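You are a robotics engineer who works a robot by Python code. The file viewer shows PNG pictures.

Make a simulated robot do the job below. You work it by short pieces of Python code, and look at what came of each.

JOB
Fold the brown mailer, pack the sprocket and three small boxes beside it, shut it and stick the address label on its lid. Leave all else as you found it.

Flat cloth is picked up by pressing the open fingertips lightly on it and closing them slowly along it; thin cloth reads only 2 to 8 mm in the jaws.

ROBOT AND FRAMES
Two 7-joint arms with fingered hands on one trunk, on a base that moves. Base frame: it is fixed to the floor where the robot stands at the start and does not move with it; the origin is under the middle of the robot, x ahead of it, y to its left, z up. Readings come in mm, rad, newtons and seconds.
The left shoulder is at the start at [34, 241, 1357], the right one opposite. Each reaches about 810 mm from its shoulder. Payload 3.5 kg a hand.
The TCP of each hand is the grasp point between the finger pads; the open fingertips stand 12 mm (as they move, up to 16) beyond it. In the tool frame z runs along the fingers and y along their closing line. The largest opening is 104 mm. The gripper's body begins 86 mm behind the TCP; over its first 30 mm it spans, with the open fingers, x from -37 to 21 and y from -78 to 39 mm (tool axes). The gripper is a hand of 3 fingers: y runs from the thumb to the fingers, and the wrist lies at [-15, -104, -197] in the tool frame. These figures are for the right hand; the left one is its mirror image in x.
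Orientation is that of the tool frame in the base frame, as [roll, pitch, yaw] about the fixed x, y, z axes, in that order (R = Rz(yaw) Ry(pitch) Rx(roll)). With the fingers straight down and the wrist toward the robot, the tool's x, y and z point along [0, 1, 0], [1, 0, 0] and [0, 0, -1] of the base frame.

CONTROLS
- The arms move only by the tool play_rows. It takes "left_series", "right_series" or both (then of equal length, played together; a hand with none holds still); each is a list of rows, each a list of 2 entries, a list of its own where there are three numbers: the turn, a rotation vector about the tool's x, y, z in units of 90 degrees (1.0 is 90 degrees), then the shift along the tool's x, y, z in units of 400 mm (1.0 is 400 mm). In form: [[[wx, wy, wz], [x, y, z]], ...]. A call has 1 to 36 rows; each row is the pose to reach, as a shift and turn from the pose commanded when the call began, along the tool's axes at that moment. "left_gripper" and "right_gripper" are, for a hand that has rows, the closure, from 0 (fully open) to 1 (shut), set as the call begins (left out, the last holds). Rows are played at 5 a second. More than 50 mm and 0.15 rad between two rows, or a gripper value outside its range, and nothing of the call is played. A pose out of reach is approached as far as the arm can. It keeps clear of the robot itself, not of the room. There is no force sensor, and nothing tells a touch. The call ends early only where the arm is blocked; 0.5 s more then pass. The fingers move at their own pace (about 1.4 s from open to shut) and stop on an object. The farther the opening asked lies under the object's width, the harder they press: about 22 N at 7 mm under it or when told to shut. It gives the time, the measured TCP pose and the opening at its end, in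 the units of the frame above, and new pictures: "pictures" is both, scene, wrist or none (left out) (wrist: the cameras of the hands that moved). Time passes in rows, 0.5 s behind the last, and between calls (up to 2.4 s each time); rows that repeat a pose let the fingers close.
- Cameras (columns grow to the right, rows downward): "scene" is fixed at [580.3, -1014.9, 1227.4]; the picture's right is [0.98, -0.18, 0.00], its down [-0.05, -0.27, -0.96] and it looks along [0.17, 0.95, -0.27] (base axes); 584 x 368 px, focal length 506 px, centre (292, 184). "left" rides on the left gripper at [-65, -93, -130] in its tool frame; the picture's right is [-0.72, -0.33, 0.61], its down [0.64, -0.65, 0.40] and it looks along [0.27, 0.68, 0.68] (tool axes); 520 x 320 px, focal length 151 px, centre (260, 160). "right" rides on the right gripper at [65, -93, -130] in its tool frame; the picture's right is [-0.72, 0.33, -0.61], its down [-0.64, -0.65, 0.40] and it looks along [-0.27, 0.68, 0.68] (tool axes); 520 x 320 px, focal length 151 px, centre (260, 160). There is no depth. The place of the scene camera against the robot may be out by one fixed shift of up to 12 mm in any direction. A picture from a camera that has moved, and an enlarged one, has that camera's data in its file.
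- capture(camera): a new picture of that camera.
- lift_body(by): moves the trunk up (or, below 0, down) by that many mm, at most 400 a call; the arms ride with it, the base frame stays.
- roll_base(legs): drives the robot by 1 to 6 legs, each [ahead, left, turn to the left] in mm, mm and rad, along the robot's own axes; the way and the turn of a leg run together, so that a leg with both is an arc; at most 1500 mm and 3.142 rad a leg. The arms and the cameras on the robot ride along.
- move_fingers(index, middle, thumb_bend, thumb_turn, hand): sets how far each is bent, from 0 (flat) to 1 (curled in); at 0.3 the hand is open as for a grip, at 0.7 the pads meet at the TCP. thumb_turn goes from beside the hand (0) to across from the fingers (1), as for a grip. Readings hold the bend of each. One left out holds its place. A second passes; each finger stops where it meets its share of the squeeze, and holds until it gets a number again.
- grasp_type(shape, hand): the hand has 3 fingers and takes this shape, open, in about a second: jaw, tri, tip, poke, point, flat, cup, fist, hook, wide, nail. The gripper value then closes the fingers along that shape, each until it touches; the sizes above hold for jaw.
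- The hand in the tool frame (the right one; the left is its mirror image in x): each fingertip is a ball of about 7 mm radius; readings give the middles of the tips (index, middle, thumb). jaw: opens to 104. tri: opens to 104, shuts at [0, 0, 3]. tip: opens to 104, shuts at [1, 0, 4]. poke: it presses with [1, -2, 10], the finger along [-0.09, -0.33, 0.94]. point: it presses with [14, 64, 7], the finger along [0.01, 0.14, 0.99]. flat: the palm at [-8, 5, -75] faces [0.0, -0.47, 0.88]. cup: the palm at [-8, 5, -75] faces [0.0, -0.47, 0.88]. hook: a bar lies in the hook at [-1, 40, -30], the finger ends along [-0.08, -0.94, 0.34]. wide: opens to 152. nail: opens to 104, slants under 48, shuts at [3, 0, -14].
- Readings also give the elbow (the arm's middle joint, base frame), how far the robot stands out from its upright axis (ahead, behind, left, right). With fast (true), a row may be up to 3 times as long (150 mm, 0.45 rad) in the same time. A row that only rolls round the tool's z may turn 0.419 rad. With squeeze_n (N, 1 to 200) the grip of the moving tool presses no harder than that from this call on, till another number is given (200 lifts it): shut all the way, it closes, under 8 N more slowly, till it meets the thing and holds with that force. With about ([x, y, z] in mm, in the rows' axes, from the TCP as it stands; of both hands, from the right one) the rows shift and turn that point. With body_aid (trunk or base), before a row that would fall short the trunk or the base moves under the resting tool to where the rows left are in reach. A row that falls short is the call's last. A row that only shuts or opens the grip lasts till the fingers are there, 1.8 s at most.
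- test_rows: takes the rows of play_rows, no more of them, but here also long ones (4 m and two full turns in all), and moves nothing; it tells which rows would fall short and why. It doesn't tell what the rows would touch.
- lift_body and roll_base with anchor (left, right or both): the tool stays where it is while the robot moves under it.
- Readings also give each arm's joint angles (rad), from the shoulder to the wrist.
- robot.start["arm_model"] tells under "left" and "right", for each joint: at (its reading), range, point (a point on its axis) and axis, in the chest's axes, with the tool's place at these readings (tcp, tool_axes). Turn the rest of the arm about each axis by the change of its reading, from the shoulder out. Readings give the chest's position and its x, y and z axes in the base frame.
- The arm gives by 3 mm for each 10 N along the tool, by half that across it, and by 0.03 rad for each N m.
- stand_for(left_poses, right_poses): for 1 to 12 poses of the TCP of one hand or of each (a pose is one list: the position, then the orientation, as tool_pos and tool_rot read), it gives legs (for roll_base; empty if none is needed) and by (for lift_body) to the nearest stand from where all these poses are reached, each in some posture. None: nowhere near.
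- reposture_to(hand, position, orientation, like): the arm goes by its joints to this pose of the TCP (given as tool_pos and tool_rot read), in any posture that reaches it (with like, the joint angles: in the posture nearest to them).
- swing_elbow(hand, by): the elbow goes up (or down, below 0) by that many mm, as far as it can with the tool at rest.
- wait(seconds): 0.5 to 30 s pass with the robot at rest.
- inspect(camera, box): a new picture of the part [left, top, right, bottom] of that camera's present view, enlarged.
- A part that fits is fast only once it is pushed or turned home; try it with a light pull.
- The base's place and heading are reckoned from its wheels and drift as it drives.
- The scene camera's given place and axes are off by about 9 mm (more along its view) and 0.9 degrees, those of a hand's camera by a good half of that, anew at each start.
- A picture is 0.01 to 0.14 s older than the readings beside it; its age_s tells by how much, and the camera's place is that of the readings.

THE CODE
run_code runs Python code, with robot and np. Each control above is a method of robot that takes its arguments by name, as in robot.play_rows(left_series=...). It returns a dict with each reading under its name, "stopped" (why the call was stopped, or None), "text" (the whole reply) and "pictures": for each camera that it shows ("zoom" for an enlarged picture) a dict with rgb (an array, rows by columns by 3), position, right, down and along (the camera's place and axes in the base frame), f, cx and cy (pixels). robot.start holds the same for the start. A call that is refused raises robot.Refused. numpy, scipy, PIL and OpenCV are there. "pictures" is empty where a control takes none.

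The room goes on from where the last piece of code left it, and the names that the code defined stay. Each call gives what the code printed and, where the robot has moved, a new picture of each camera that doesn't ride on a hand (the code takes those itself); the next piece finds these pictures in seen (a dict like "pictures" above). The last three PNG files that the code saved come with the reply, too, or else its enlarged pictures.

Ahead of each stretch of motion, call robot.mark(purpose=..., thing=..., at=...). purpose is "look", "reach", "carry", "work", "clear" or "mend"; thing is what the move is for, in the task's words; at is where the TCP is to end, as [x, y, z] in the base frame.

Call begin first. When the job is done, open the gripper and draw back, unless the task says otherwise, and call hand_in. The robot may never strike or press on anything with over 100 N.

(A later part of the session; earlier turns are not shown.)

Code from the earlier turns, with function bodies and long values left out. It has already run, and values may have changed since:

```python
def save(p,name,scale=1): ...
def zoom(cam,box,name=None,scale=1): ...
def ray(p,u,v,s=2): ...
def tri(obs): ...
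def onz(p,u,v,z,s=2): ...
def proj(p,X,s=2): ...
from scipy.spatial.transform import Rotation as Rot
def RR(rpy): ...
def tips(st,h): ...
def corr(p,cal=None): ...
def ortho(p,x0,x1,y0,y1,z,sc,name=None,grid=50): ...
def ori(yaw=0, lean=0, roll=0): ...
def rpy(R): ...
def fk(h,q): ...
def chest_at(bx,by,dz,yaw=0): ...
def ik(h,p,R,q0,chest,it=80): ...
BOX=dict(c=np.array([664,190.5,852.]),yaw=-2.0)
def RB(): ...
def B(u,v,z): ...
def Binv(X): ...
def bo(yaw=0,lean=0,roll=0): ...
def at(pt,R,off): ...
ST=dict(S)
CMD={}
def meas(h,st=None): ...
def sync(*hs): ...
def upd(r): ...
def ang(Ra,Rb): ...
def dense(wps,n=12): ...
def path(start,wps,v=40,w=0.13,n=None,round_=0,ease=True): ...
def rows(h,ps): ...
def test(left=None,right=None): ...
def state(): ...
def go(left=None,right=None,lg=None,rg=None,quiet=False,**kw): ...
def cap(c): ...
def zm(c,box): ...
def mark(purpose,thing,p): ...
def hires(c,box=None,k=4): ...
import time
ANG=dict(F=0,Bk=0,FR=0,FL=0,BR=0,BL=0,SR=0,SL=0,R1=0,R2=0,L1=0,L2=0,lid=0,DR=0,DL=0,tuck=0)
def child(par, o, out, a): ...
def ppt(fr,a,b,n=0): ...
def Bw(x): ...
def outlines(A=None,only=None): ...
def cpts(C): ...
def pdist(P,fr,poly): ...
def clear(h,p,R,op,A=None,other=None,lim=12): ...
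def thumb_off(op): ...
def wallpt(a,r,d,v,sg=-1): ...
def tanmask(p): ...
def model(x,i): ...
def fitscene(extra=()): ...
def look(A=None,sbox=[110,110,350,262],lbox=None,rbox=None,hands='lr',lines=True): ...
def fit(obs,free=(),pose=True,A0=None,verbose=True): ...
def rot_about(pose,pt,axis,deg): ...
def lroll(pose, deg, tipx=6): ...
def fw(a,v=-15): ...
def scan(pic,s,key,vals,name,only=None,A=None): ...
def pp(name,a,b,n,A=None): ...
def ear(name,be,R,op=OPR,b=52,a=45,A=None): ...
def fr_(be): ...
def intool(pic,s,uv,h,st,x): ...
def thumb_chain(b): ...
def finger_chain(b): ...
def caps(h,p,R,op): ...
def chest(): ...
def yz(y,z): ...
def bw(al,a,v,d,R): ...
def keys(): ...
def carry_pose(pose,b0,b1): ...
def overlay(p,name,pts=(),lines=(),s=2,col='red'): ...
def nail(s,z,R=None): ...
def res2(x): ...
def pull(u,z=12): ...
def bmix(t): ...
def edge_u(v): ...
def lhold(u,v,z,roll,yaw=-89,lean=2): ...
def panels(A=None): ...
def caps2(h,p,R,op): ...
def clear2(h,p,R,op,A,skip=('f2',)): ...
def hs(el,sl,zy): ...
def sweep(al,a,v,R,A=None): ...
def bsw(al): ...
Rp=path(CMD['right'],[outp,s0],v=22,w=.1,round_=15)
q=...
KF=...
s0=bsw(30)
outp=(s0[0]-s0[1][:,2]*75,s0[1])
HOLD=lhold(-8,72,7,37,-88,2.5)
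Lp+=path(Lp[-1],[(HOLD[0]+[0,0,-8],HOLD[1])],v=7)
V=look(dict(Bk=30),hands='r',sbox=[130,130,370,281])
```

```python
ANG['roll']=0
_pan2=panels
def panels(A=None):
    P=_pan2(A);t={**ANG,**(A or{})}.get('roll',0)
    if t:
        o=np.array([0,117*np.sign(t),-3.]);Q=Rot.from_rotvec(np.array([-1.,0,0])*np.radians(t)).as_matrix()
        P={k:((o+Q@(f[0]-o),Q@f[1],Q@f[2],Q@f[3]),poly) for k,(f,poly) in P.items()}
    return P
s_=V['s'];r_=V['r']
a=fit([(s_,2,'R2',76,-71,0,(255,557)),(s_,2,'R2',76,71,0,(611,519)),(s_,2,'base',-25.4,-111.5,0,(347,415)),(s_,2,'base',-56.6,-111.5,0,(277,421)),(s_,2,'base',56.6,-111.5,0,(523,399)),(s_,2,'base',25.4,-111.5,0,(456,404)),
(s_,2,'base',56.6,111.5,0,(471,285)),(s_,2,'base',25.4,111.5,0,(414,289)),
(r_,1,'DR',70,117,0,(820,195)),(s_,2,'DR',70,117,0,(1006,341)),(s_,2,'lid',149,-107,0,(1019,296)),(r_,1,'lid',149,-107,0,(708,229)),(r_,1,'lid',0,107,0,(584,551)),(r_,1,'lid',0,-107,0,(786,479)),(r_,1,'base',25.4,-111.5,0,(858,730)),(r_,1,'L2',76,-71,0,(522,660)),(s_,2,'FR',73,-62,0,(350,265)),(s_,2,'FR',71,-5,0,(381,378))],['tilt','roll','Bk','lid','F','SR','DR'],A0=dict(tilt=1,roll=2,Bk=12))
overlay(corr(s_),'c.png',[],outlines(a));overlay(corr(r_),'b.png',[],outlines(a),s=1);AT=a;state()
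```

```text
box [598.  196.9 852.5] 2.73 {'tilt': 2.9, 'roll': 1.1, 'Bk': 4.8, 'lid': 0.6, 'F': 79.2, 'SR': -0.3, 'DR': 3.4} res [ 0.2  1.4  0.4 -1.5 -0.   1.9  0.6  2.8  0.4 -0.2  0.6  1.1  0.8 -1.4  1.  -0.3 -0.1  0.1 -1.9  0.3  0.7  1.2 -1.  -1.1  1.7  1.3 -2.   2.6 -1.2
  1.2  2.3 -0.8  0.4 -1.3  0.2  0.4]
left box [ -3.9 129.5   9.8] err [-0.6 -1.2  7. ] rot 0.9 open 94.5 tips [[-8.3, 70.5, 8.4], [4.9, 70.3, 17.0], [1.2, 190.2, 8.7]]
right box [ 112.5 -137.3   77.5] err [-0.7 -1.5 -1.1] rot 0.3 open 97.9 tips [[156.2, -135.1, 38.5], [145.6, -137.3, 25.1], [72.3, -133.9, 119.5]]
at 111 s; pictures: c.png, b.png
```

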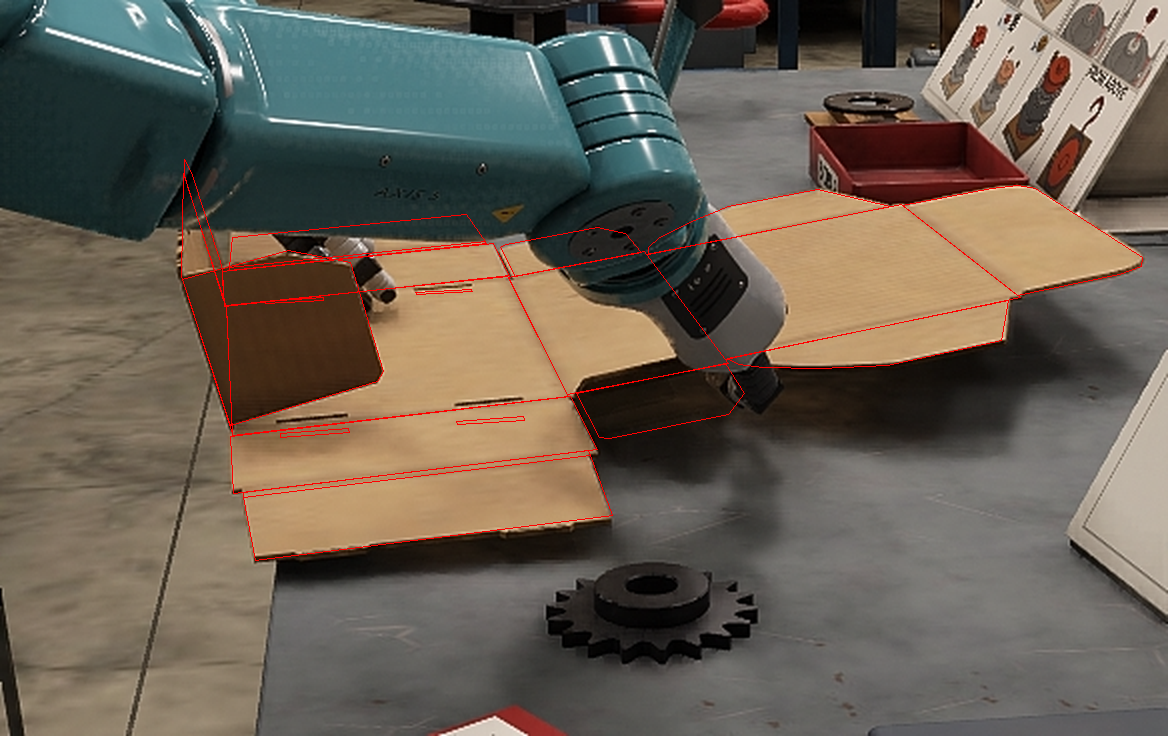

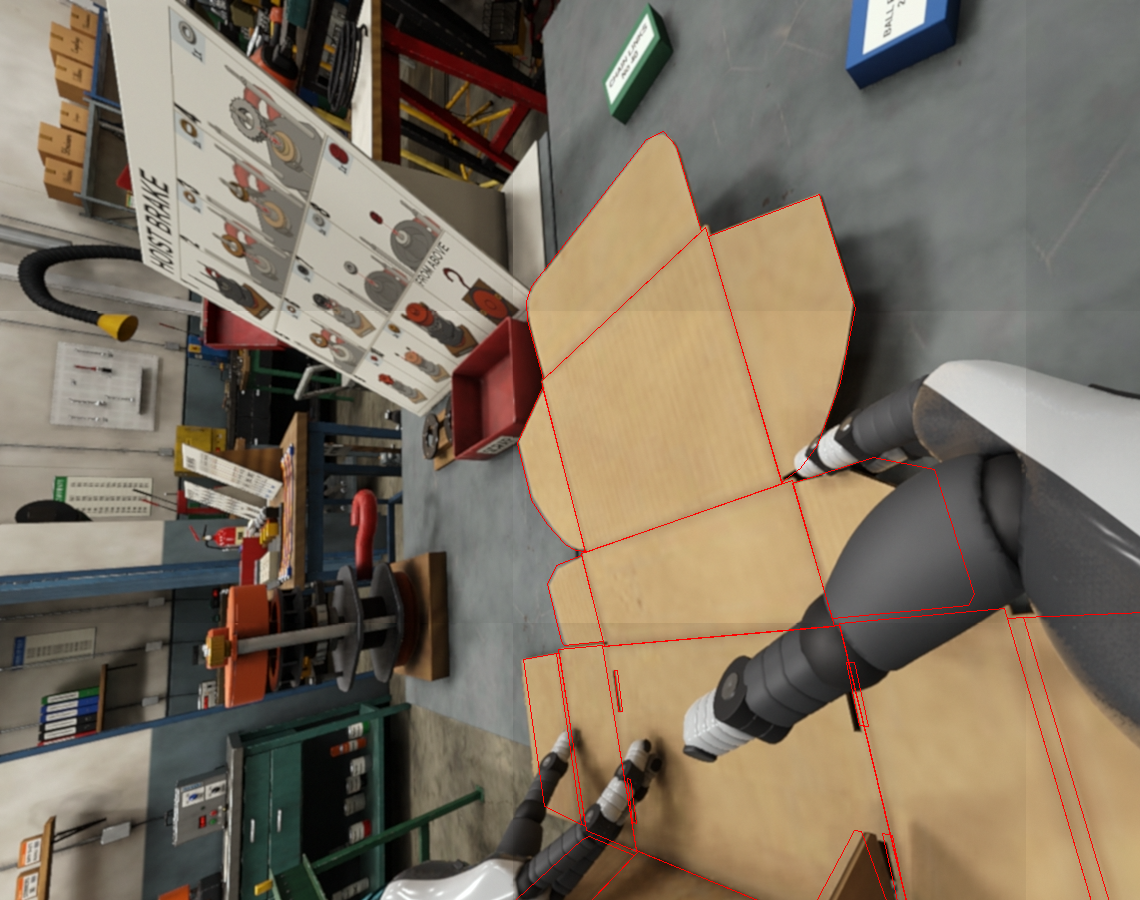

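```python
ANG['F']=79
for u,v,ro in[(-4,70,37),(5,60,40),(8,55,42),(5,50,38),(10,62,44)]:
    print(u,v,ro,{k:x for k,x in clear('left',*lhold(u,v,7,ro,-88,2.5),104,dict(Bk=132),lim=20).items() if k in('F','FL','lid','DL','Bk','tuck','table')})
for al,tl in[(12,0),(25,0),(45,0),(70,0),(95,0),(115,0),(134,0)]:
    out=[];a=np.interp(al,[45,110],[150,118])
    for el in[-70,-55,-40,-25,-10,5]:
      for sl in[3,12,22,35]:
        for zy in[-20,-10,0]:
            for v in[-122,-135]:
                R=hs(el,sl,zy);p=sweep(al,a,v,R,dict(tilt=tl));t,o=clear2('right',*p,104,dict(Bk=al,tilt=tl));out.append((float(o[0]),el,sl,zy,round(a),v,o[1:]))
    out.sort(reverse=True);print(al);[print('   ',o) for o in out[:5]]
```

```text
-4 70 37 {'F': ('palm', 7), 'FL': ('palm', 6), 'lid': ('palm', 13), 'DL': ('wrist', -7), 'table': ('f', 2)}
5 60 40 {'F': ('palm', 10), 'FL': ('palm', 8), 'lid': ('palm', 10), 'DL': ('wrist', -8), 'table': ('f', 2)}
8 55 42 {'F': ('palm', 8), 'FL': ('palm', 7), 'Bk': ('f', 19), 'lid': ('palm', 11), 'DL': ('wrist', -6), 'table': ('f', 2)}
5 50 38 {'F': ('palm', 12), 'FL': ('palm', 12), 'Bk': ('f', 20), 'lid': ('palm', 5), 'DL': ('wrist', -14), 'table': ('f', 2)}
10 62 44 {'F': ('palm', 9), 'FL': ('palm', 5), 'Bk': ('f', 19), 'lid': ('palm', 13), 'DL': ('wrist', -2), 'table': ('f', 2)}
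12
    (-2.6, -70, 3, 0, 150, -135, ('DR', 'f0'))
    (-2.6, -70, 3, -10, 150, -135, ('DR', 'f0'))
    (-2.8, -70, 3, -20, 150, -135, ('DR', 'f0'))
    (-3.2, -55, 3, 0, 150, -135, ('DR', 'f0'))
    (-3.4, -55, 3, -10, 150, -135, ('DR', 'f0'))
25
    (0.0, -55, 3, -20, 150, -135, ('DR', 'f0'))
    (-0.3, -40, 3, -20, 150, -135, ('DR', 'f0'))
    (-0.9, -25, 3, -20, 150, -135, ('DR', 'f0'))
    (-1.1, -55, 3, -10, 150, -135, ('DR', 'f0'))
    (-1.5, -70, 3, -10, 150, -135, ('DR', 'f0'))
45
    (5.7, -70, 3, -20, 150, -135, ('DR', 'f0'))
    (5.6, -55, 3, -20, 150, -135, ('DR', 'f0'))
    (5.4, -40, 3, -20, 150, -135, ('DR', 'f0'))
    (4.7, -25, 3, -20, 150, -135, ('DR', 'f0'))
    (4.5, -10, 3, -20, 150, -135, ('DR', 'f0'))
70
    (8.3, -10, 3, -20, 138, -135, ('DR', 'f1'))
    (7.7, -25, 3, -20, 138, -135, ('DR', 'f1'))
    (7.5, 5, 3, -20, 138, -135, ('DR', 'f1'))
    (7.3, -40, 3, -20, 138, -135, ('DR', 'f1'))
    (6.6, -10, 12, -20, 138, -135, ('DR', 'f0'))
95
    (9.2, 5, 12, -20, 125, -135, ('DR', 'f1'))
    (9.1, 5, 22, -20, 125, -135, ('DR', 'f1'))
    (9.1, 5, 3, -20, 125, -122, ('DR', 'f1'))
    (9.1, 5, 3, -20, 125, -135, ('DR', 'f1'))
    (8.6, 5, 12, -20, 125, -122, ('DR', 'f0'))
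115
    (9.7, 5, 35, -20, 118, -122, ('DR', 'f1'))
    (9.7, 5, 35, -20, 118, -135, ('DR', 'f1'))
    (9.1, -10, 35, -20, 118, -122, ('DR', 'f1'))
    (9.1, -10, 35, -20, 118, -135, ('DR', 'f1'))
    (9.0, 5, 22, -20, 118, -122, ('DR', 'f1'))
134
    (9.8, 5, 35, -20, 118, -122, ('DR', 'f1'))
    (9.8, 5, 35, -20, 118, -135, ('DR', 'f1'))
    (9.0, -10, 35, -20, 118, -122, ('DR', 'f1'))
    (9.0, -10, 35, -20, 118, -135, ('DR', 'f1'))
    (8.9, 5, 35, -10, 118, -122, ('DR', 'f1'))
at 111 s; pictures: none, as the robot has not moved
```

```python
KF=np.array([[25,-52,3,-17,150,-132],[45,-40,3,-18,148,-132],[70,-22,6,-18,138,-130],[95,-8,18,-18,126,-126],[115,-4,28,-16,118,-123],[145,-2,33,-14,116,-122]],float)
s0=bsw(28);outp=(s0[0]-s0[1][:,2]*80+[0,0,-8],s0[1])
c0=CMD['right'];Rp=path(c0,[(c0[0]+RB()@[0,-65,-8],c0[1]),outp],v=25,w=.1,round_=12)
q=ST['right_joint angles']
for p in[outp]+[bsw(al) for al in[28,45,70,95,115,135]]:
    q,e,a,P=ik('right',*p,q,chest());print(round(e),q.round(1),P[5].round(),P[3].round())
print(outp[0],[clear2('right',*bsw(al),104,dict(Bk=al))[1] for al in(35,55,70,85,100,120,135)])
test(None,Rp+path(outp,[s0]+[bsw(a) for a in range(30,136,5)],v=20))
```

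```text
0 [ 1.   0.5 -0.6  0.7  1.8 -1.5  0.6] [ 801. -222. 1035.] [ 532. -179. 1102.]
0 [ 0.8  0.6 -0.6  1.1  1.8 -1.3  0.9] [ 774. -147. 1039.] [ 498. -188. 1068.]
0 [ 0.6  0.6 -0.5  1.4  1.8 -1.2  0.9] [ 735. -156. 1053.] [ 461. -210. 1054.]
0 [ 0.3  0.7 -0.2  1.7  1.8 -1.1  0.6] [ 660. -164. 1048.] [ 387. -221. 1025.]
0 [ 0.1  0.8 -0.1  2.   1.7 -1.   0.6] [ 594. -150. 1074.] [ 334. -248. 1037.]
0 [-0.1  1.  -0.2  2.3  1.5 -0.7  0.6] [ 540. -131. 1083.] [ 314. -296. 1092.]
0 [-0.   1.3 -0.6  2.3  1.3 -0.3  0.8] [ 498. -125. 1068.] [ 329. -328. 1159.]
[807.1 -14.5 952.4] [(np.float64(0.4), 'DR', 'f0'), (np.float64(4.5), 'DR', 'f0'), (np.float64(6.3), 'DR', 'f0'), (np.float64(6.1), 'DR', 'f0'), (np.float64(7.9), 'DR', 'f0'), (np.float64(8.5), 'DR', 'f1'), (np.float64(8.4), 'DR', 'f1')]
every row is in reach
right fingertips at the last pose, as now bent (base frame): [[605.0, 83.0, 956.0], [607.0, 75.0, 941.0], [492.0, 54.0, 969.0]]
at 111 s; pictures: scene
```

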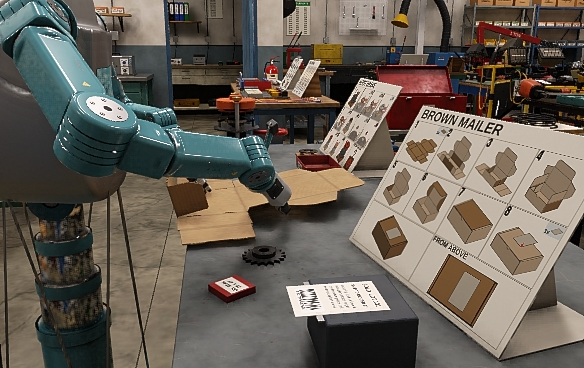

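```python
outp=(s0[0]+RB()@[0,-72,-8],s0[1])
c0=CMD['right'];Rp=path(c0,[(c0[0]+RB()@[0,-68,-8],c0[1]),outp],v=25,w=.1,round_=12)
w1=lhold(-20,68,20,25,-90,2);w2=lhold(-61,66,12,10,-91,1);w3=lhold(-61,66,-3,28,-91,2)
Lp=[CMD['left']]*3+path(CMD['left'],[w1,w2,w3],v=18,w=.09,round_=4)
print(edge_u(66),edge_u(184),len(Lp),len(Rp))
mark('mend','brown mailer, lever its back up again',w3[0])
go(Lp,Rp)
V=look(dict(tilt=20),hands='r',sbox=[130,110,370,261])
```

```text
-36.282311821250005 -26.54136423849218 13 7
left box [-55.5 122.1   3.5] err [ 0.2 -1.9  2.9] rot 0.3 open 99.6 tips [[-60.1, 63.3, 0.8], [-45.5, 62.9, 7.9], [-53.0, 182.4, 0.6]]
right box [ 177.  -219.6   95.1] err [ 2.  -2.8 -0.6] rot 0.3 open 97.4 tips [[215.8, -207.2, 52.9], [203.8, -209.6, 41.9], [139.7, -225.9, 141.3]]
at 117 s; pictures: scene, c.png, b.png
```

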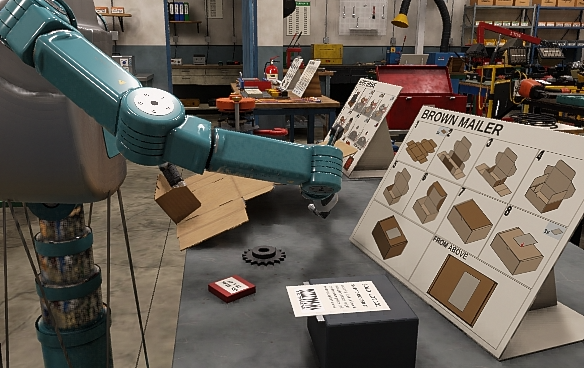

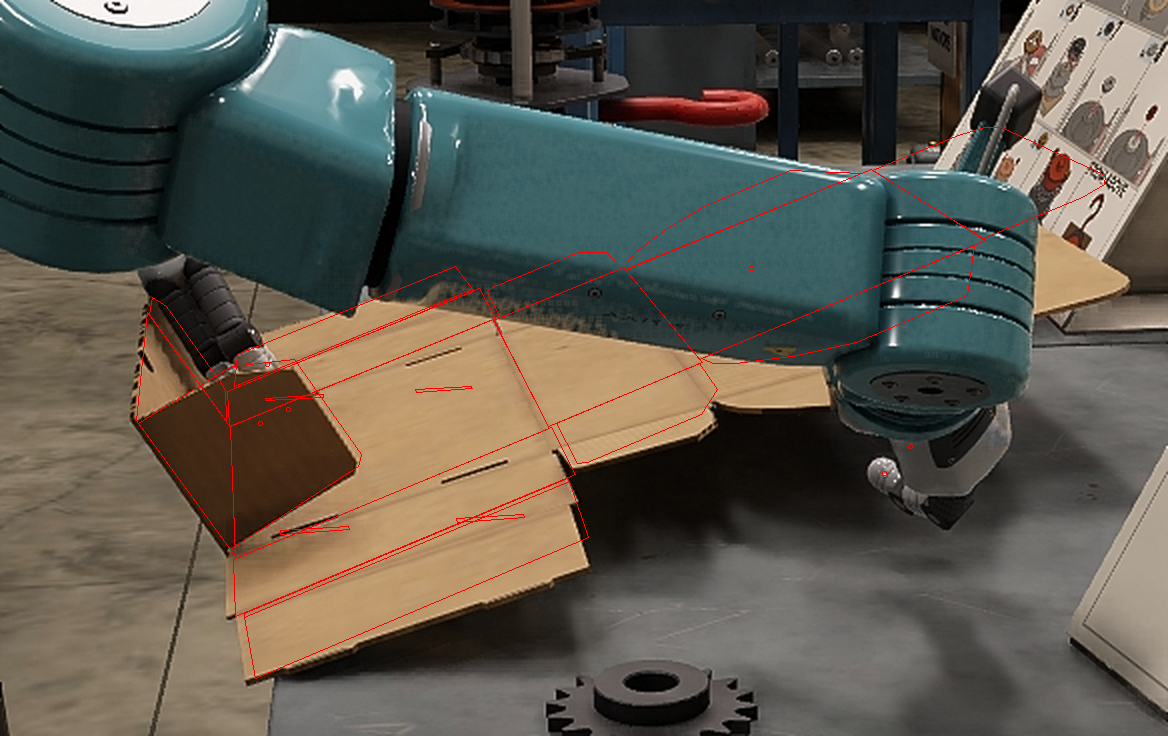

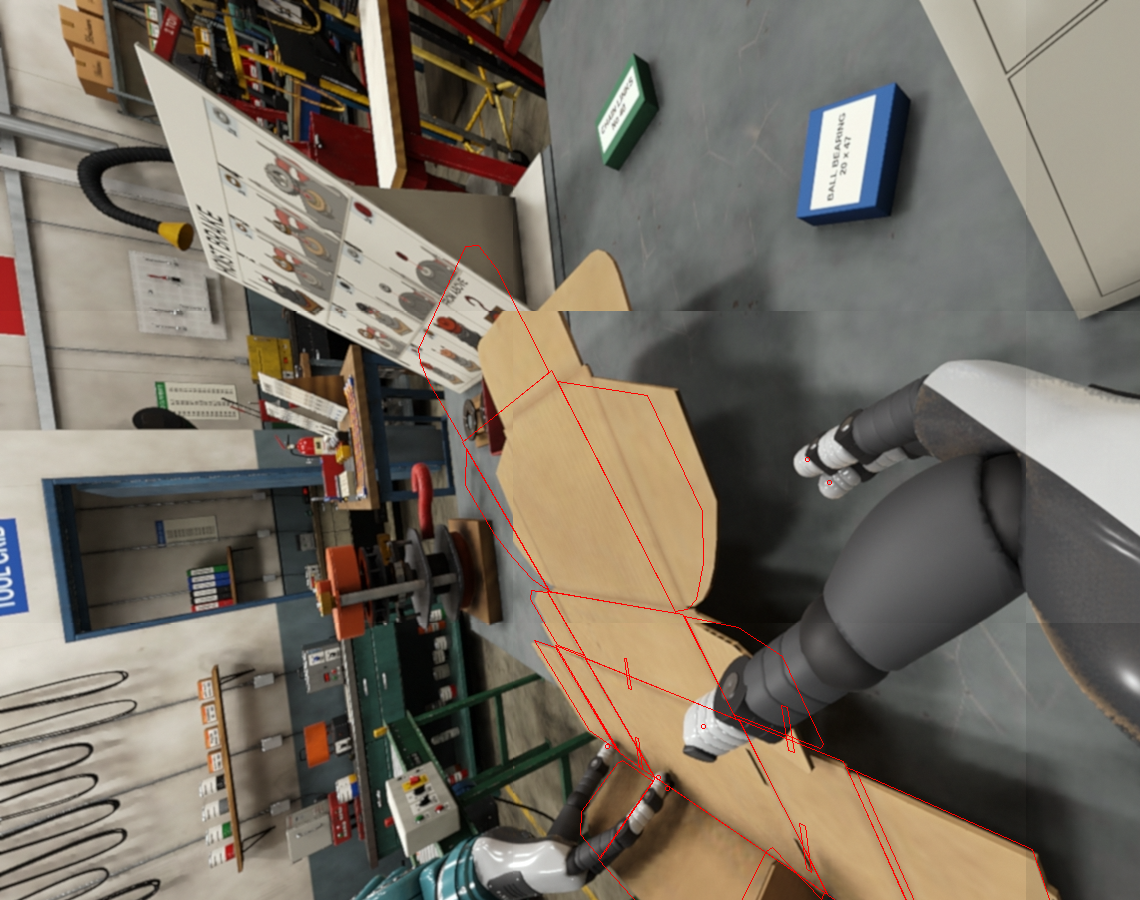

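```python
s_=zm('scene',[130,110,370,261]);r_=zm('right',[100,40,380,300]);time.sleep(1);s2=zm('scene',[130,110,370,261])
print(np.abs(np.asarray(s_['rgb'],float)-np.asarray(s2['rgb'],float)).mean())
def outlines(A=None,only=None):
    P=panels(A);L=[Bw([ppt(f,*q) for q in poly+poly[:1]]) for k,(f,poly) in P.items() if not only or k in only]
    if not only or 'base' in only:
        for sv in(-1,1):
            for su in(-1,1): L.append(Bw([ppt(P['base'][0],su*a,sv*b) for a,b in[(25.4,109),(56.6,109),(56.6,114.5),(25.4,114.5),(25.4,109)]]))
    return L
overlay(corr(s2),'c.png',[],outlines(dict(tilt=18)));overlay(corr(r_),'b.png',[],outlines(dict(tilt=18)))
```

```text
1.1899506154457018
at 121 s; pictures: c.png, b.png
```

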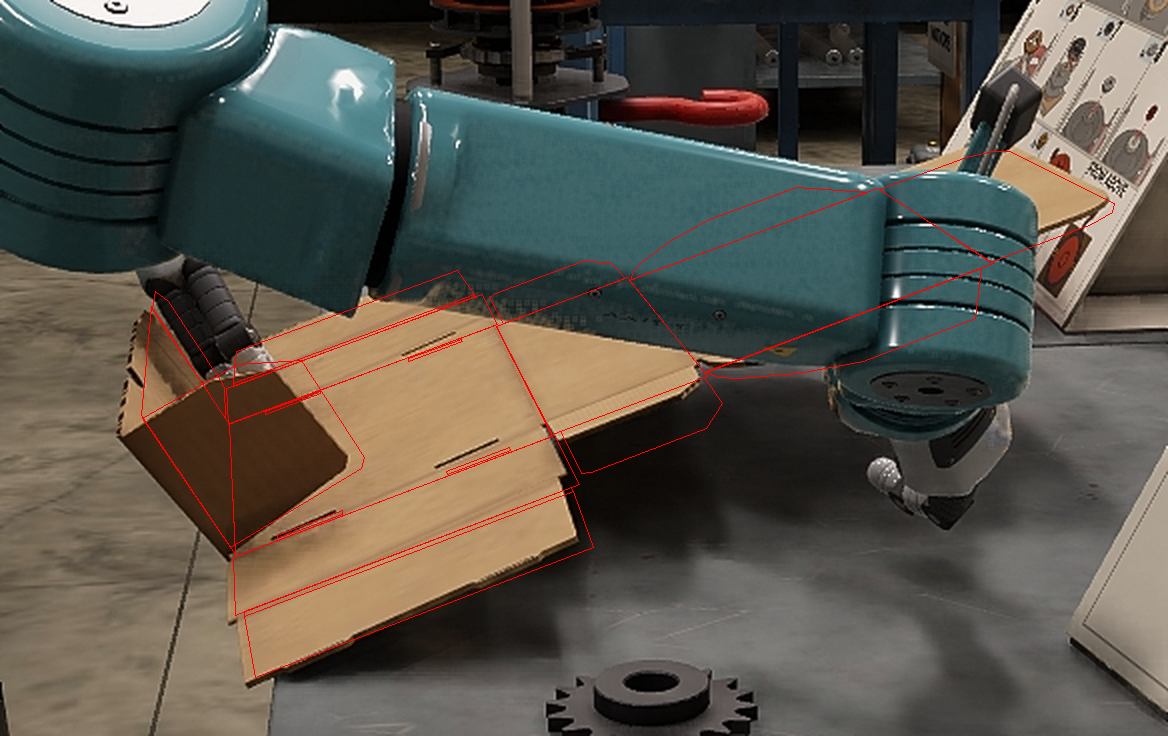

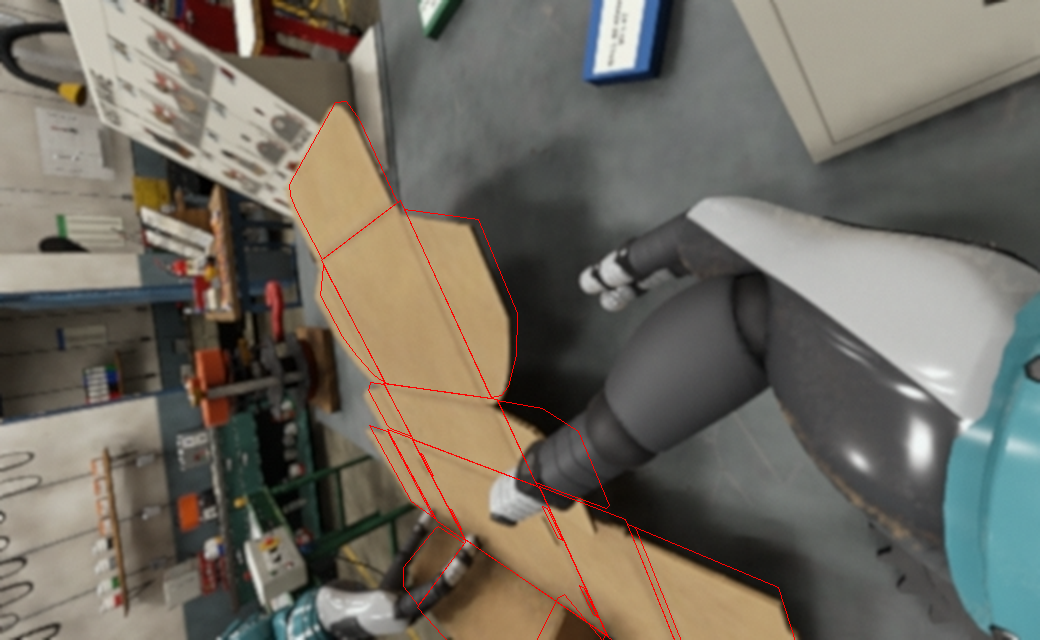

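```python
BOX['c'][0]=596.5
s0=bsw(28)
mark('reach','brown mailer back wall',s0[0])
go(None,path(CMD['right'],[s0],v=22))
HOLD=lhold(8,55,7,41,-88,3);print(Binv(HOLD[0]+np.array(ST['left_fingertips'])@HOLD[1].T))
Lp=path(CMD['left'],[lhold(-48,66,10,24,-90,2),lhold(-25,62,26,28,-89,2),lhold(8,55,30,41,-88,3)],v=12,w=.07,round_=6)
Lp+=path(Lp[-1],[(HOLD[0]+[0,0,-9],HOLD[1])],v=7)
mark('work','brown mailer, hold its base',HOLD[0])
go(Lp)
s_=zm('scene',[130,110,370,261]);r_=zm('right',[60,40,380,300])
overlay(corr(s_),'c.png',[],outlines(dict(Bk=28)));overlay(corr(r_),'b.png',[],outlines(dict(Bk=28)))
```

```text
left box [-55.2 119.9   2.3] err [-0.9 -4.1  1.7] rot 0.6 open 96.0 tips [[-59.8, 70.1, -3.0], [-45.5, 60.7, 7.2], [-53.4, 178.9, -2.4]]
right box [ 176.5 -145.1  103.6] err [ 1.3 -0.3 -0.1] rot 0.3 open 97.4 tips [[215.2, -132.7, 61.4], [203.3, -135.0, 50.4], [139.1, -151.4, 149.8]]
[[  9.   63.2   4.9]
 [ 21.   54.4  18.1]
 [ 10.4 172.3   6.1]]
left box [ 12.4 110.4   8.5] err [ 2.3 -2.7  6.8] rot 0.8 open 94.8 tips [[11.5, 51.9, 7.9], [23.3, 51.7, 16.6], [14.8, 169.4, 6.4]]
right box [ 176.3 -145.2  101.1] err [ 1.1 -0.4 -2.6] rot 0.2 open 97.5 tips [[214.9, -132.3, 57.6], [202.9, -135.1, 47.8], [139.5, -153.4, 148.5]]
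at 127 s; pictures: scene, c.png, b.png
```

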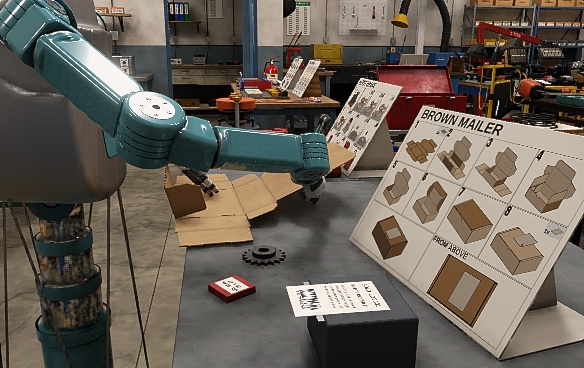

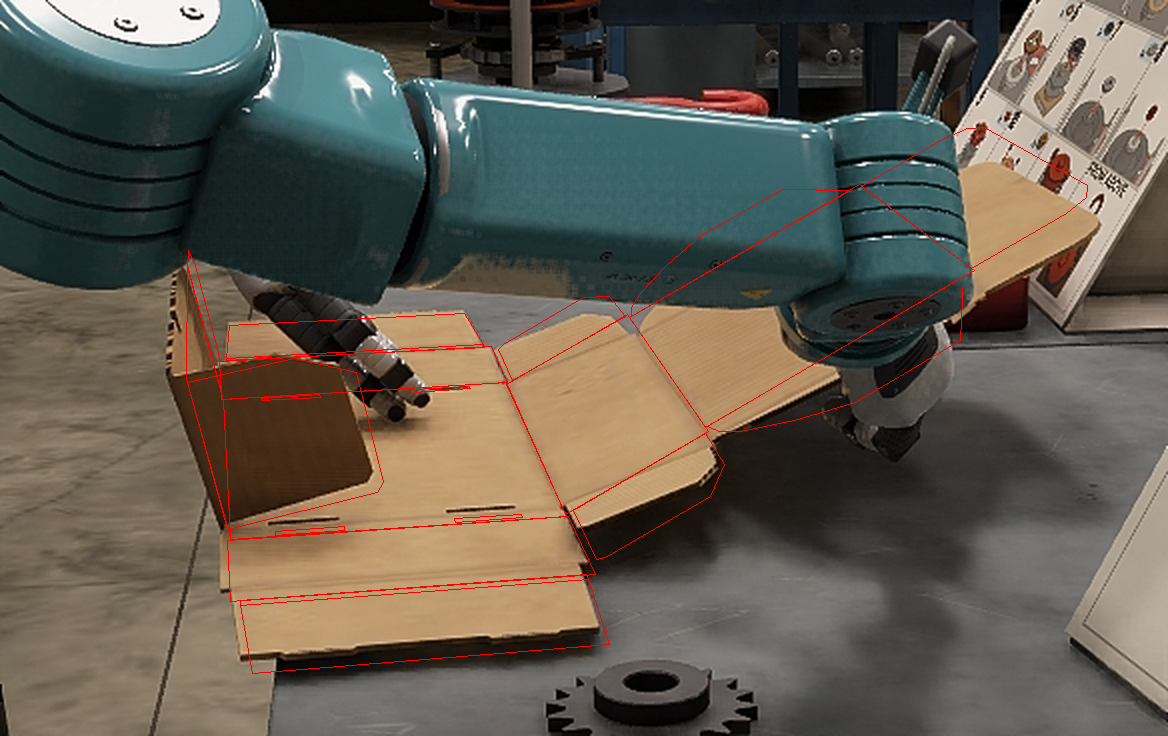

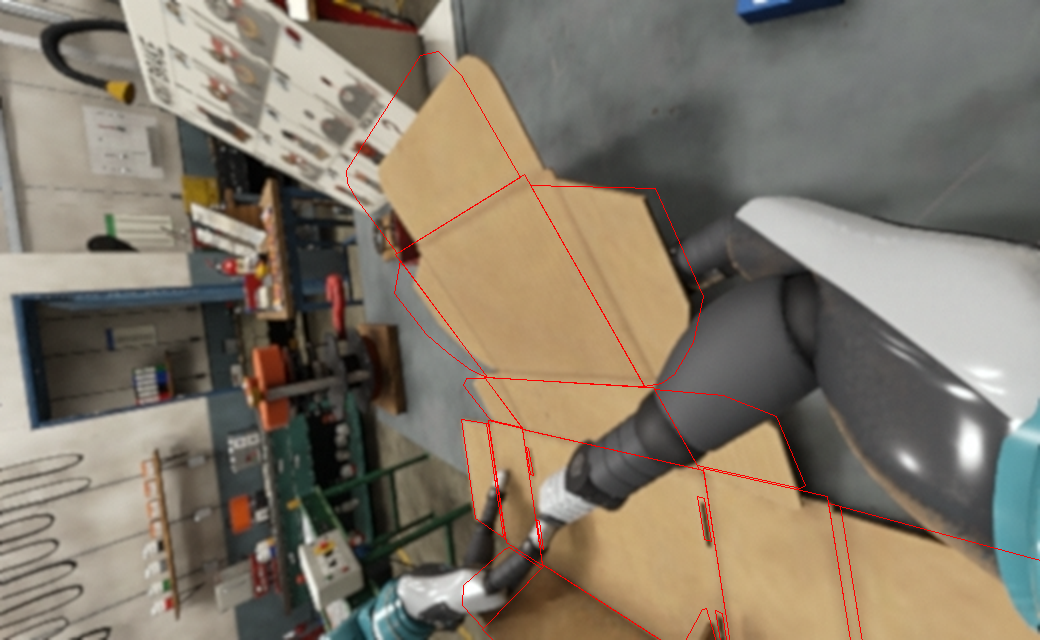

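```python
BOX.update(c=np.array([595,197,852.5]),yaw=2.3)
Rp=path(CMD['right'],[bsw(a) for a in range(32,107,3)],v=14,w=.1,round_=4)
mark('work','brown mailer back wall',bsw(135)[0])
go(None,Rp)
s_=zm('scene',[110,60,370,261]);r_=zm('right',[20,40,380,320]);l_=cap('left')
overlay(corr(s_),'c.png',[],outlines(dict(Bk=103)));overlay(corr(r_),'b.png',[],outlines(dict(Bk=103)));overlay(corr(l_),'a.png',[],outlines(dict(Bk=103)))
```

```text
left box [ 12.6 109.4  10.9] err [ 1.9 -3.6  9.2] rot 1.1 open 90.7 tips [[11.4, 54.9, 6.4], [23.6, 50.8, 19.4], [14.5, 167.5, 8.4]]
right box [   2.  -136.1  143.9] err [-0.3 -1.  -0.8] rot 0.6 open 97.0 tips [[58.3, -119.5, 137.2], [55.8, -125.2, 120.7], [-56.2, -146.8, 155.2]]
at 132 s; pictures: scene, c.png, b.png, a.png
```

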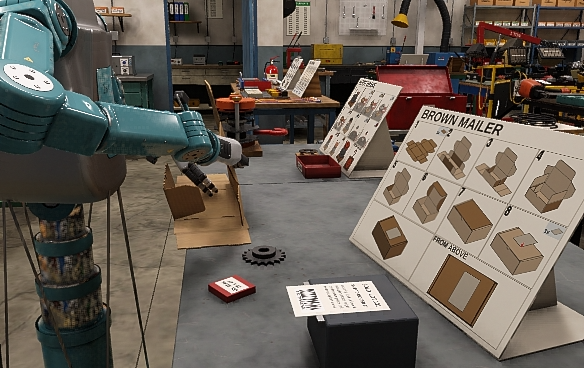

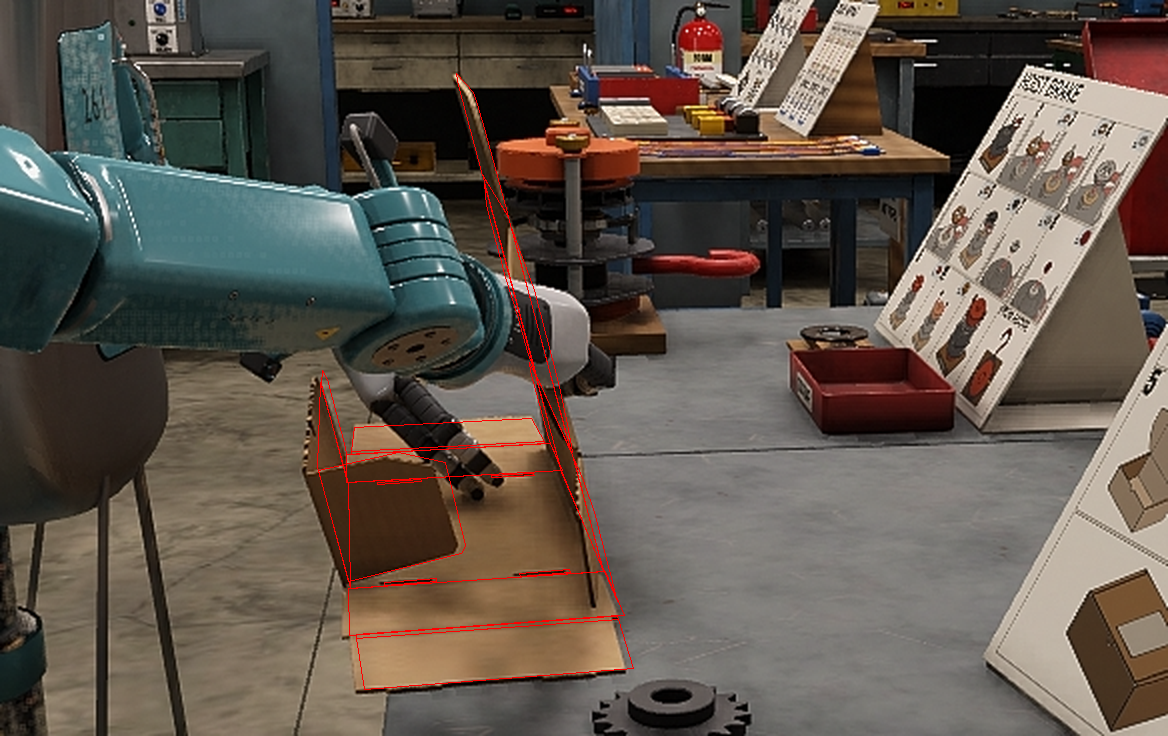

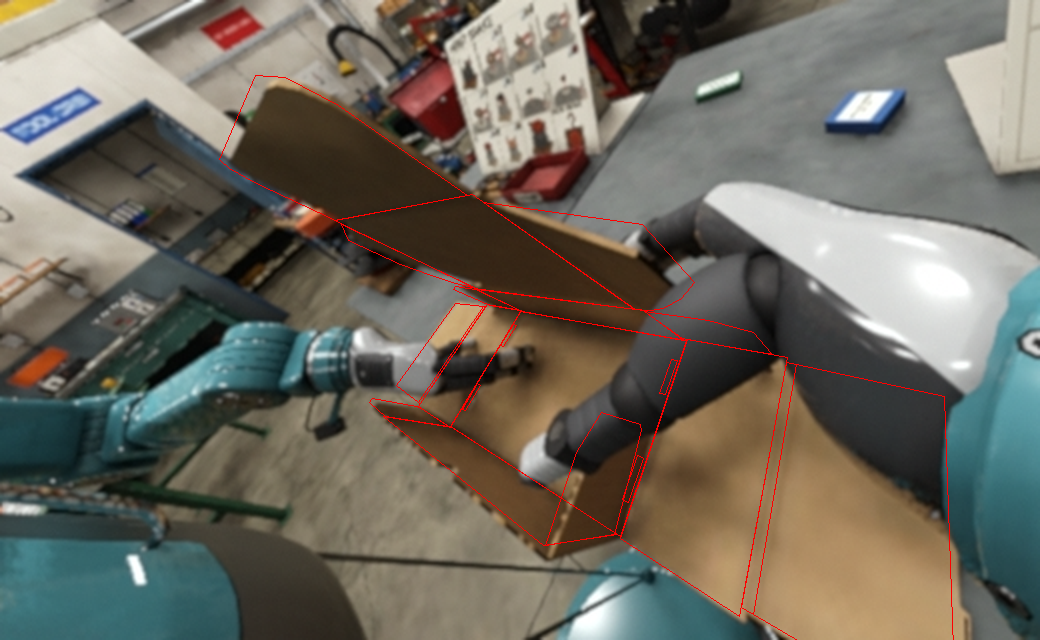

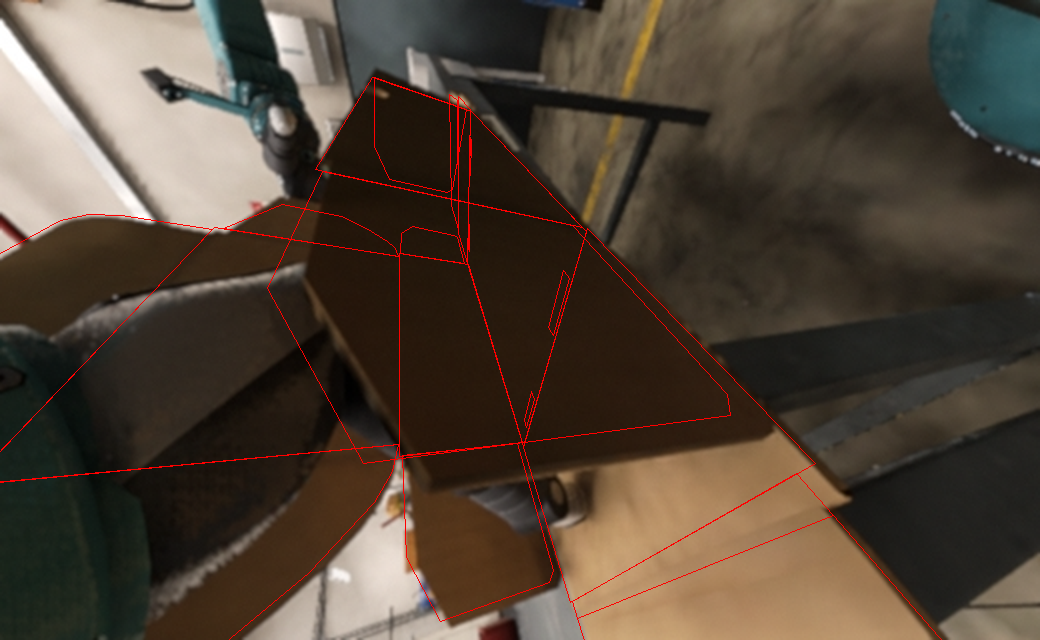

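```python
BOX.update(c=np.array([593.5,197,852.5]),yaw=2.0)
Rp=path(CMD['right'],[bsw(a) for a in range(108,139,3)],v=12,w=.1,round_=4)
go(None,Rp)
s_=zm('scene',[110,60,370,261]);r_=zm('right',[20,40,380,320])
overlay(corr(s_),'c.png',[],outlines(dict(Bk=135)));overlay(corr(r_),'b.png',[],outlines(dict(Bk=135)))
```

```text
left box [ 13.1 109.3  11.3] err [ 1.5 -3.7  9.6] rot 1.4 open 90.9 tips [[12.2, 57.0, 7.1], [24.5, 50.8, 20.0], [14.2, 165.9, 8.2]]
right box [ -59.3 -129.8  105.9] err [ 0.3 -1.6  0.7] rot 1.0 open 96.9 tips [[-2.1, -115.7, 102.1], [-1.3, -124.1, 88.1], [-118.7, -137.4, 113.2]]
at 136 s; pictures: scene, c.png, b.png
```

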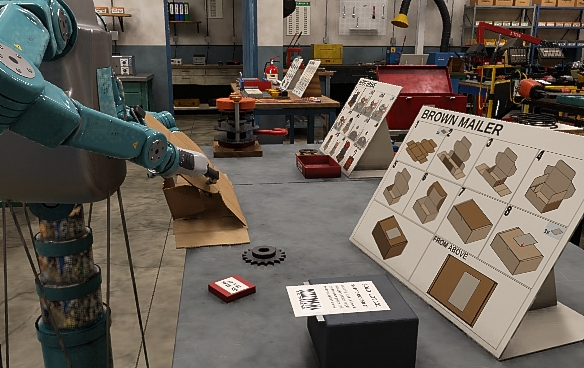

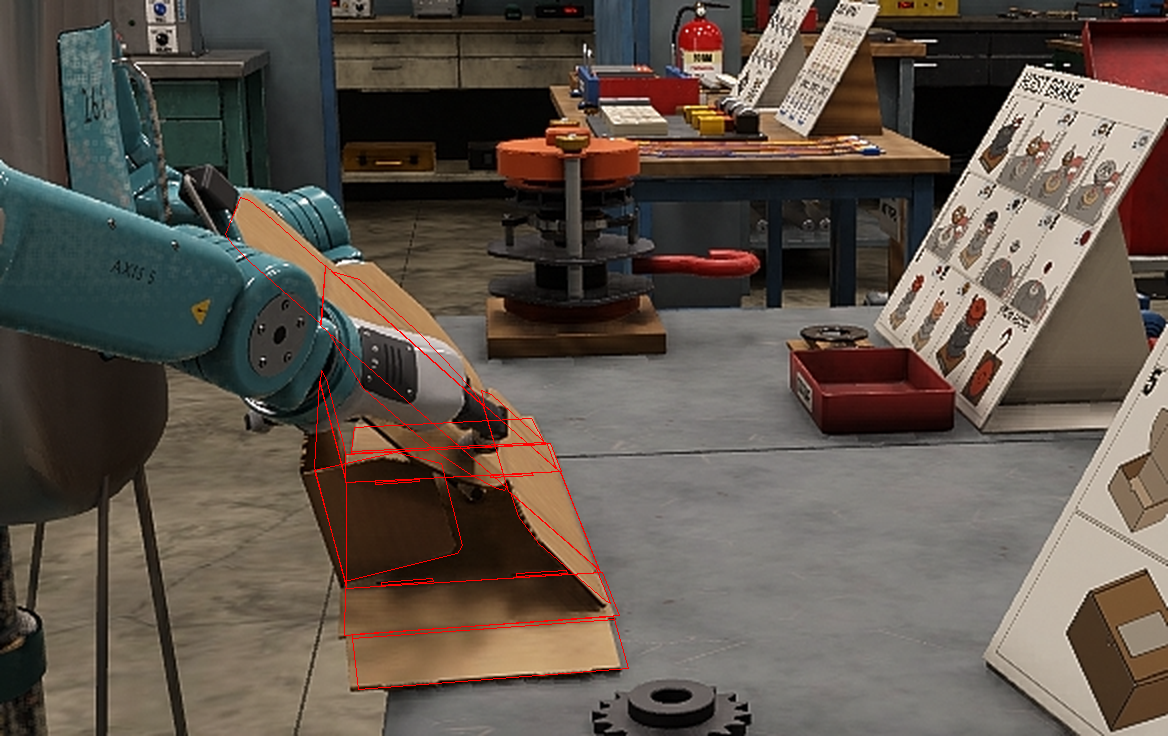

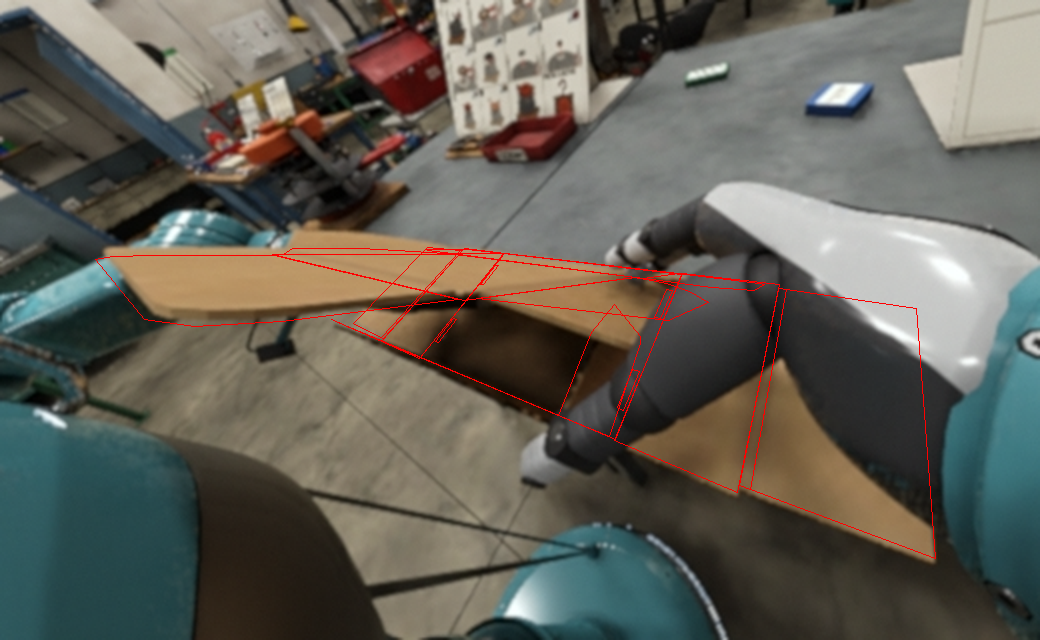

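```python
FT=np.array([[6,58,3],[-11.5,59,3.5]])
def fpush(name,a_,b_,R,A,T=FT,d=9.7):
    fr=panels(A)[name][0];n=RB()@fr[3];j=(T@R.T@n).argmax()
    return at(Bw(ppt(fr,a_,b_,-d)),R,T[j])
ANG.update(Bk=87,F=75,DR=10)
for be in[0,30,60,90,115,134]:
    out=[]
    for el in[-45,-30,-15]:
      for sl in[20,35,50]:
        for zy in[-15,5,25,45]:
            R=hs(el,sl,zy);A=dict(BR=be);p=fpush('BR',55,42,R,A);t,o=clear2('right',*p,104,A);out.append((float(o[0]),el,sl,zy,o[1:],float(t[0])))
    out.sort(reverse=True);print(be);[print('   ',o) for o in out[:6]]
```

```text
0
    (6.6, -15, 20, -15, ('BR', 'f1'), -0.6)
    (6.1, -15, 35, -15, ('BR', 'f1'), -0.6)
    (6.1, -30, 20, -15, ('BR', 'f1'), -0.5)
    (5.6, -30, 35, -15, ('BR', 'f1'), -0.5)
    (5.4, -15, 50, -15, ('BR', 'f1'), -0.6)
    (5.2, -45, 20, -15, ('BR', 'f1'), -0.4)
30
    (12.1, -15, 20, -15, ('BR', 'f1'), -0.5)
    (11.5, -30, 20, -15, ('BR', 'f1'), -0.9)
    (11.1, -30, 35, -15, ('BR', 'f1'), -0.5)
    (11.1, -45, 20, -15, ('BR', 'f1'), -0.8)
    (11.0, -15, 35, -15, ('BR', 'f1'), -0.3)
    (10.5, -45, 35, -15, ('BR', 'f1'), -0.8)
60
    (13.3, -45, 20, -15, ('BR', 'f1'), -1.1)
    (13.0, -30, 20, -15, ('BR', 'f1'), -1.1)
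    (12.6, -15, 20, -15, ('BR', 'f1'), -1.1)
    (12.5, -45, 35, -15, ('BR', 'f1'), -0.8)
    (12.4, -45, 20, 5, ('BR', 'f1'), -0.9)
    (11.9, -30, 35, -15, ('BR', 'f1'), -0.8)
90
    (13.2, -45, 20, 25, ('BR', 'f1'), -1.0)
    (12.7, -45, 20, 5, ('BR', 'f1'), -1.2)
    (12.3, -45, 35, 25, ('BR', 'f1'), -0.7)
    (11.8, -30, 20, 45, ('BR', 'f1'), -0.9)
    (11.7, -45, 35, 5, ('BR', 'f1'), -1.0)
    (11.4, -45, 35, 45, ('BR', 'f1'), -0.5)
115
    (11.6, -30, 20, 25, ('BR', 'f1'), -1.4)
    (11.0, -45, 35, 25, ('BR', 'f1'), -1.1)
    (9.4, -45, 20, 5, ('BR', 'f1'), -1.5)
    (8.9, -30, 35, 25, ('F', 't0'), -1.3)
    (8.6, -30, 20, 5, ('BR', 'f1'), -1.7)
    (8.6, -45, 20, 25, ('FR', 'f1'), -1.3)
134
    (5.9, -30, 20, 25, ('FR', 'f0'), -1.7)
    (5.3, -45, 50, 25, ('BR', 'f1'), -1.3)
    (5.3, -45, 20, 5, ('BR', 'f1'), -1.7)
    (4.5, -45, 35, 5, ('BR', 'f1'), -1.5)
    (4.4, -30, 20, 5, ('BR', 'f1'), -1.8)
    (3.9, -30, 50, 25, ('BR', 'f1'), -1.5)
at 136 s; pictures: none, as the robot has not moved
```

```python
KE=np.array([[-20,-22,28,-15],[0,-25,30,-15],[60,-38,32,-5],[90,-44,35,12],[140,-46,40,24]],float)
def bre(be,bk=87):
    k=[np.interp(be,KE[:,0],KE[:,i]) for i in(1,2,3)];return fpush('BR',55,43,hs(*k),dict(BR=be,Bk=bk))
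Rp=path(CMD['right'],[bsw(a) for a in range(135,79,-5)]+[bre(-18)],v=22,w=.12,round_=15)
print([clear2('right',*p,104,dict(Bk=88,BR=5)) for p in Rp[4:]])
q=ST['right_joint angles']
for be in[-18,0,30,60,90,115,134]:
    p=bre(be);q,e,a,P=ik('right',*p,q,chest());print(be,round(e),q.round(1),P[5].round(),P[3].round(),clear2('right',*p,104,dict(BR=be)),clear('right',*p,104,dict(BR=be),('left',*meas('left'),100)).get('hand'))
mark('reach','brown mailer rear right ear',Rp[-1][0])
go(None,Rp)
s_=zm('scene',[110,60,370,261]);r_=zm('right',[20,40,380,320])
overlay(corr(s_),'c.png',[],outlines());overlay(corr(r_),'b.png',[],outlines())
```

```text
[((np.float64(-7.3), 'DR'), (np.float64(-0.6), 'DR', 'f1')), ((np.float64(8.0), 'DR'), (np.float64(18.2), 'DR', 'f1')), ((np.float64(21.7), 'DR'), (np.float64(31.7), 'DR', 'f1')), ((np.float64(23.0), 'DR'), (np.float64(32.8), 'DR', 'f1')), ((np.float64(20.3), 'BR'), (np.float64(28.8), 'BR', 'f1')), ((np.float64(20.7), 'BR'), (np.float64(28.7), 'BR', 'f1')), ((np.float64(20.8), 'BR'), (np.float64(28.7), 'BR', 'f1'))]
-18 0 [ 0.3  1.  -0.6  2.   1.5 -0.7  0.8] [ 605. -143. 1051.] [ 369. -288. 1090.] ((np.float64(-0.4), 'BR'), (np.float64(1.0), 'BR', 'f1')) None
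0 0 [ 0.2  1.1 -0.6  2.   1.4 -0.7  1. ] [ 589. -141. 1061.] [ 362. -298. 1103.] ((np.float64(-0.5), 'BR'), (np.float64(6.0), 'BR', 'f1')) None
30 0 [ 0.2  1.2 -0.6  2.2  1.1 -0.7  1.4] [ 549. -123. 1071.] [ 348. -311. 1122.] ((np.float64(-0.8), 'BR'), (np.float64(10.4), 'BR', 'f1')) None
60 0 [-0.1  1.  -0.4  2.4  0.8 -0.8  1.6] [ 507.  -97. 1069.] [ 312. -296. 1091.] ((np.float64(-0.7), 'BR'), (np.float64(11.8), 'FR', 't2')) None
90 5 [-0.1  0.8 -0.6  2.5  0.2 -1.1  2.1] [ 461.  -22. 1070.] [ 302. -249. 1035.] ((np.float64(-0.9), 'BR'), (np.float64(12.0), 'BR', 'f1')) None
115 3 [-0.2  0.4 -0.6  2.5 -0.  -1.3  1.9] [ 449.   27. 1072.] [ 261. -158.  981.] ((np.float64(-1.2), 'BR'), (np.float64(9.8), 'BR', 'f1')) None
134 0 [-0.2  0.2 -0.6  2.5 -0.2 -1.4  1.8] [ 449.   62. 1075.] [ 249. -101.  966.] ((np.float64(-1.4), 'BR'), (np.float64(4.8), 'FR', 'f0')) None
left box [ 13.2 109.6  11.2] err [ 1.6 -3.4  9.5] rot 1.3 open 90.3 tips [[12.3, 57.3, 7.0], [24.6, 51.1, 19.8], [14.8, 166.0, 9.4]]
right box [  56.8 -163.5   74.2] err [ 1.1 -1.6 -1.4] rot 0.5 open 96.7 tips [[112.3, -157.0, 55.1], [106.6, -163.9, 41.0], [1.0, -163.3, 97.1]]
at 140 s; pictures: scene, c.png, b.png
```

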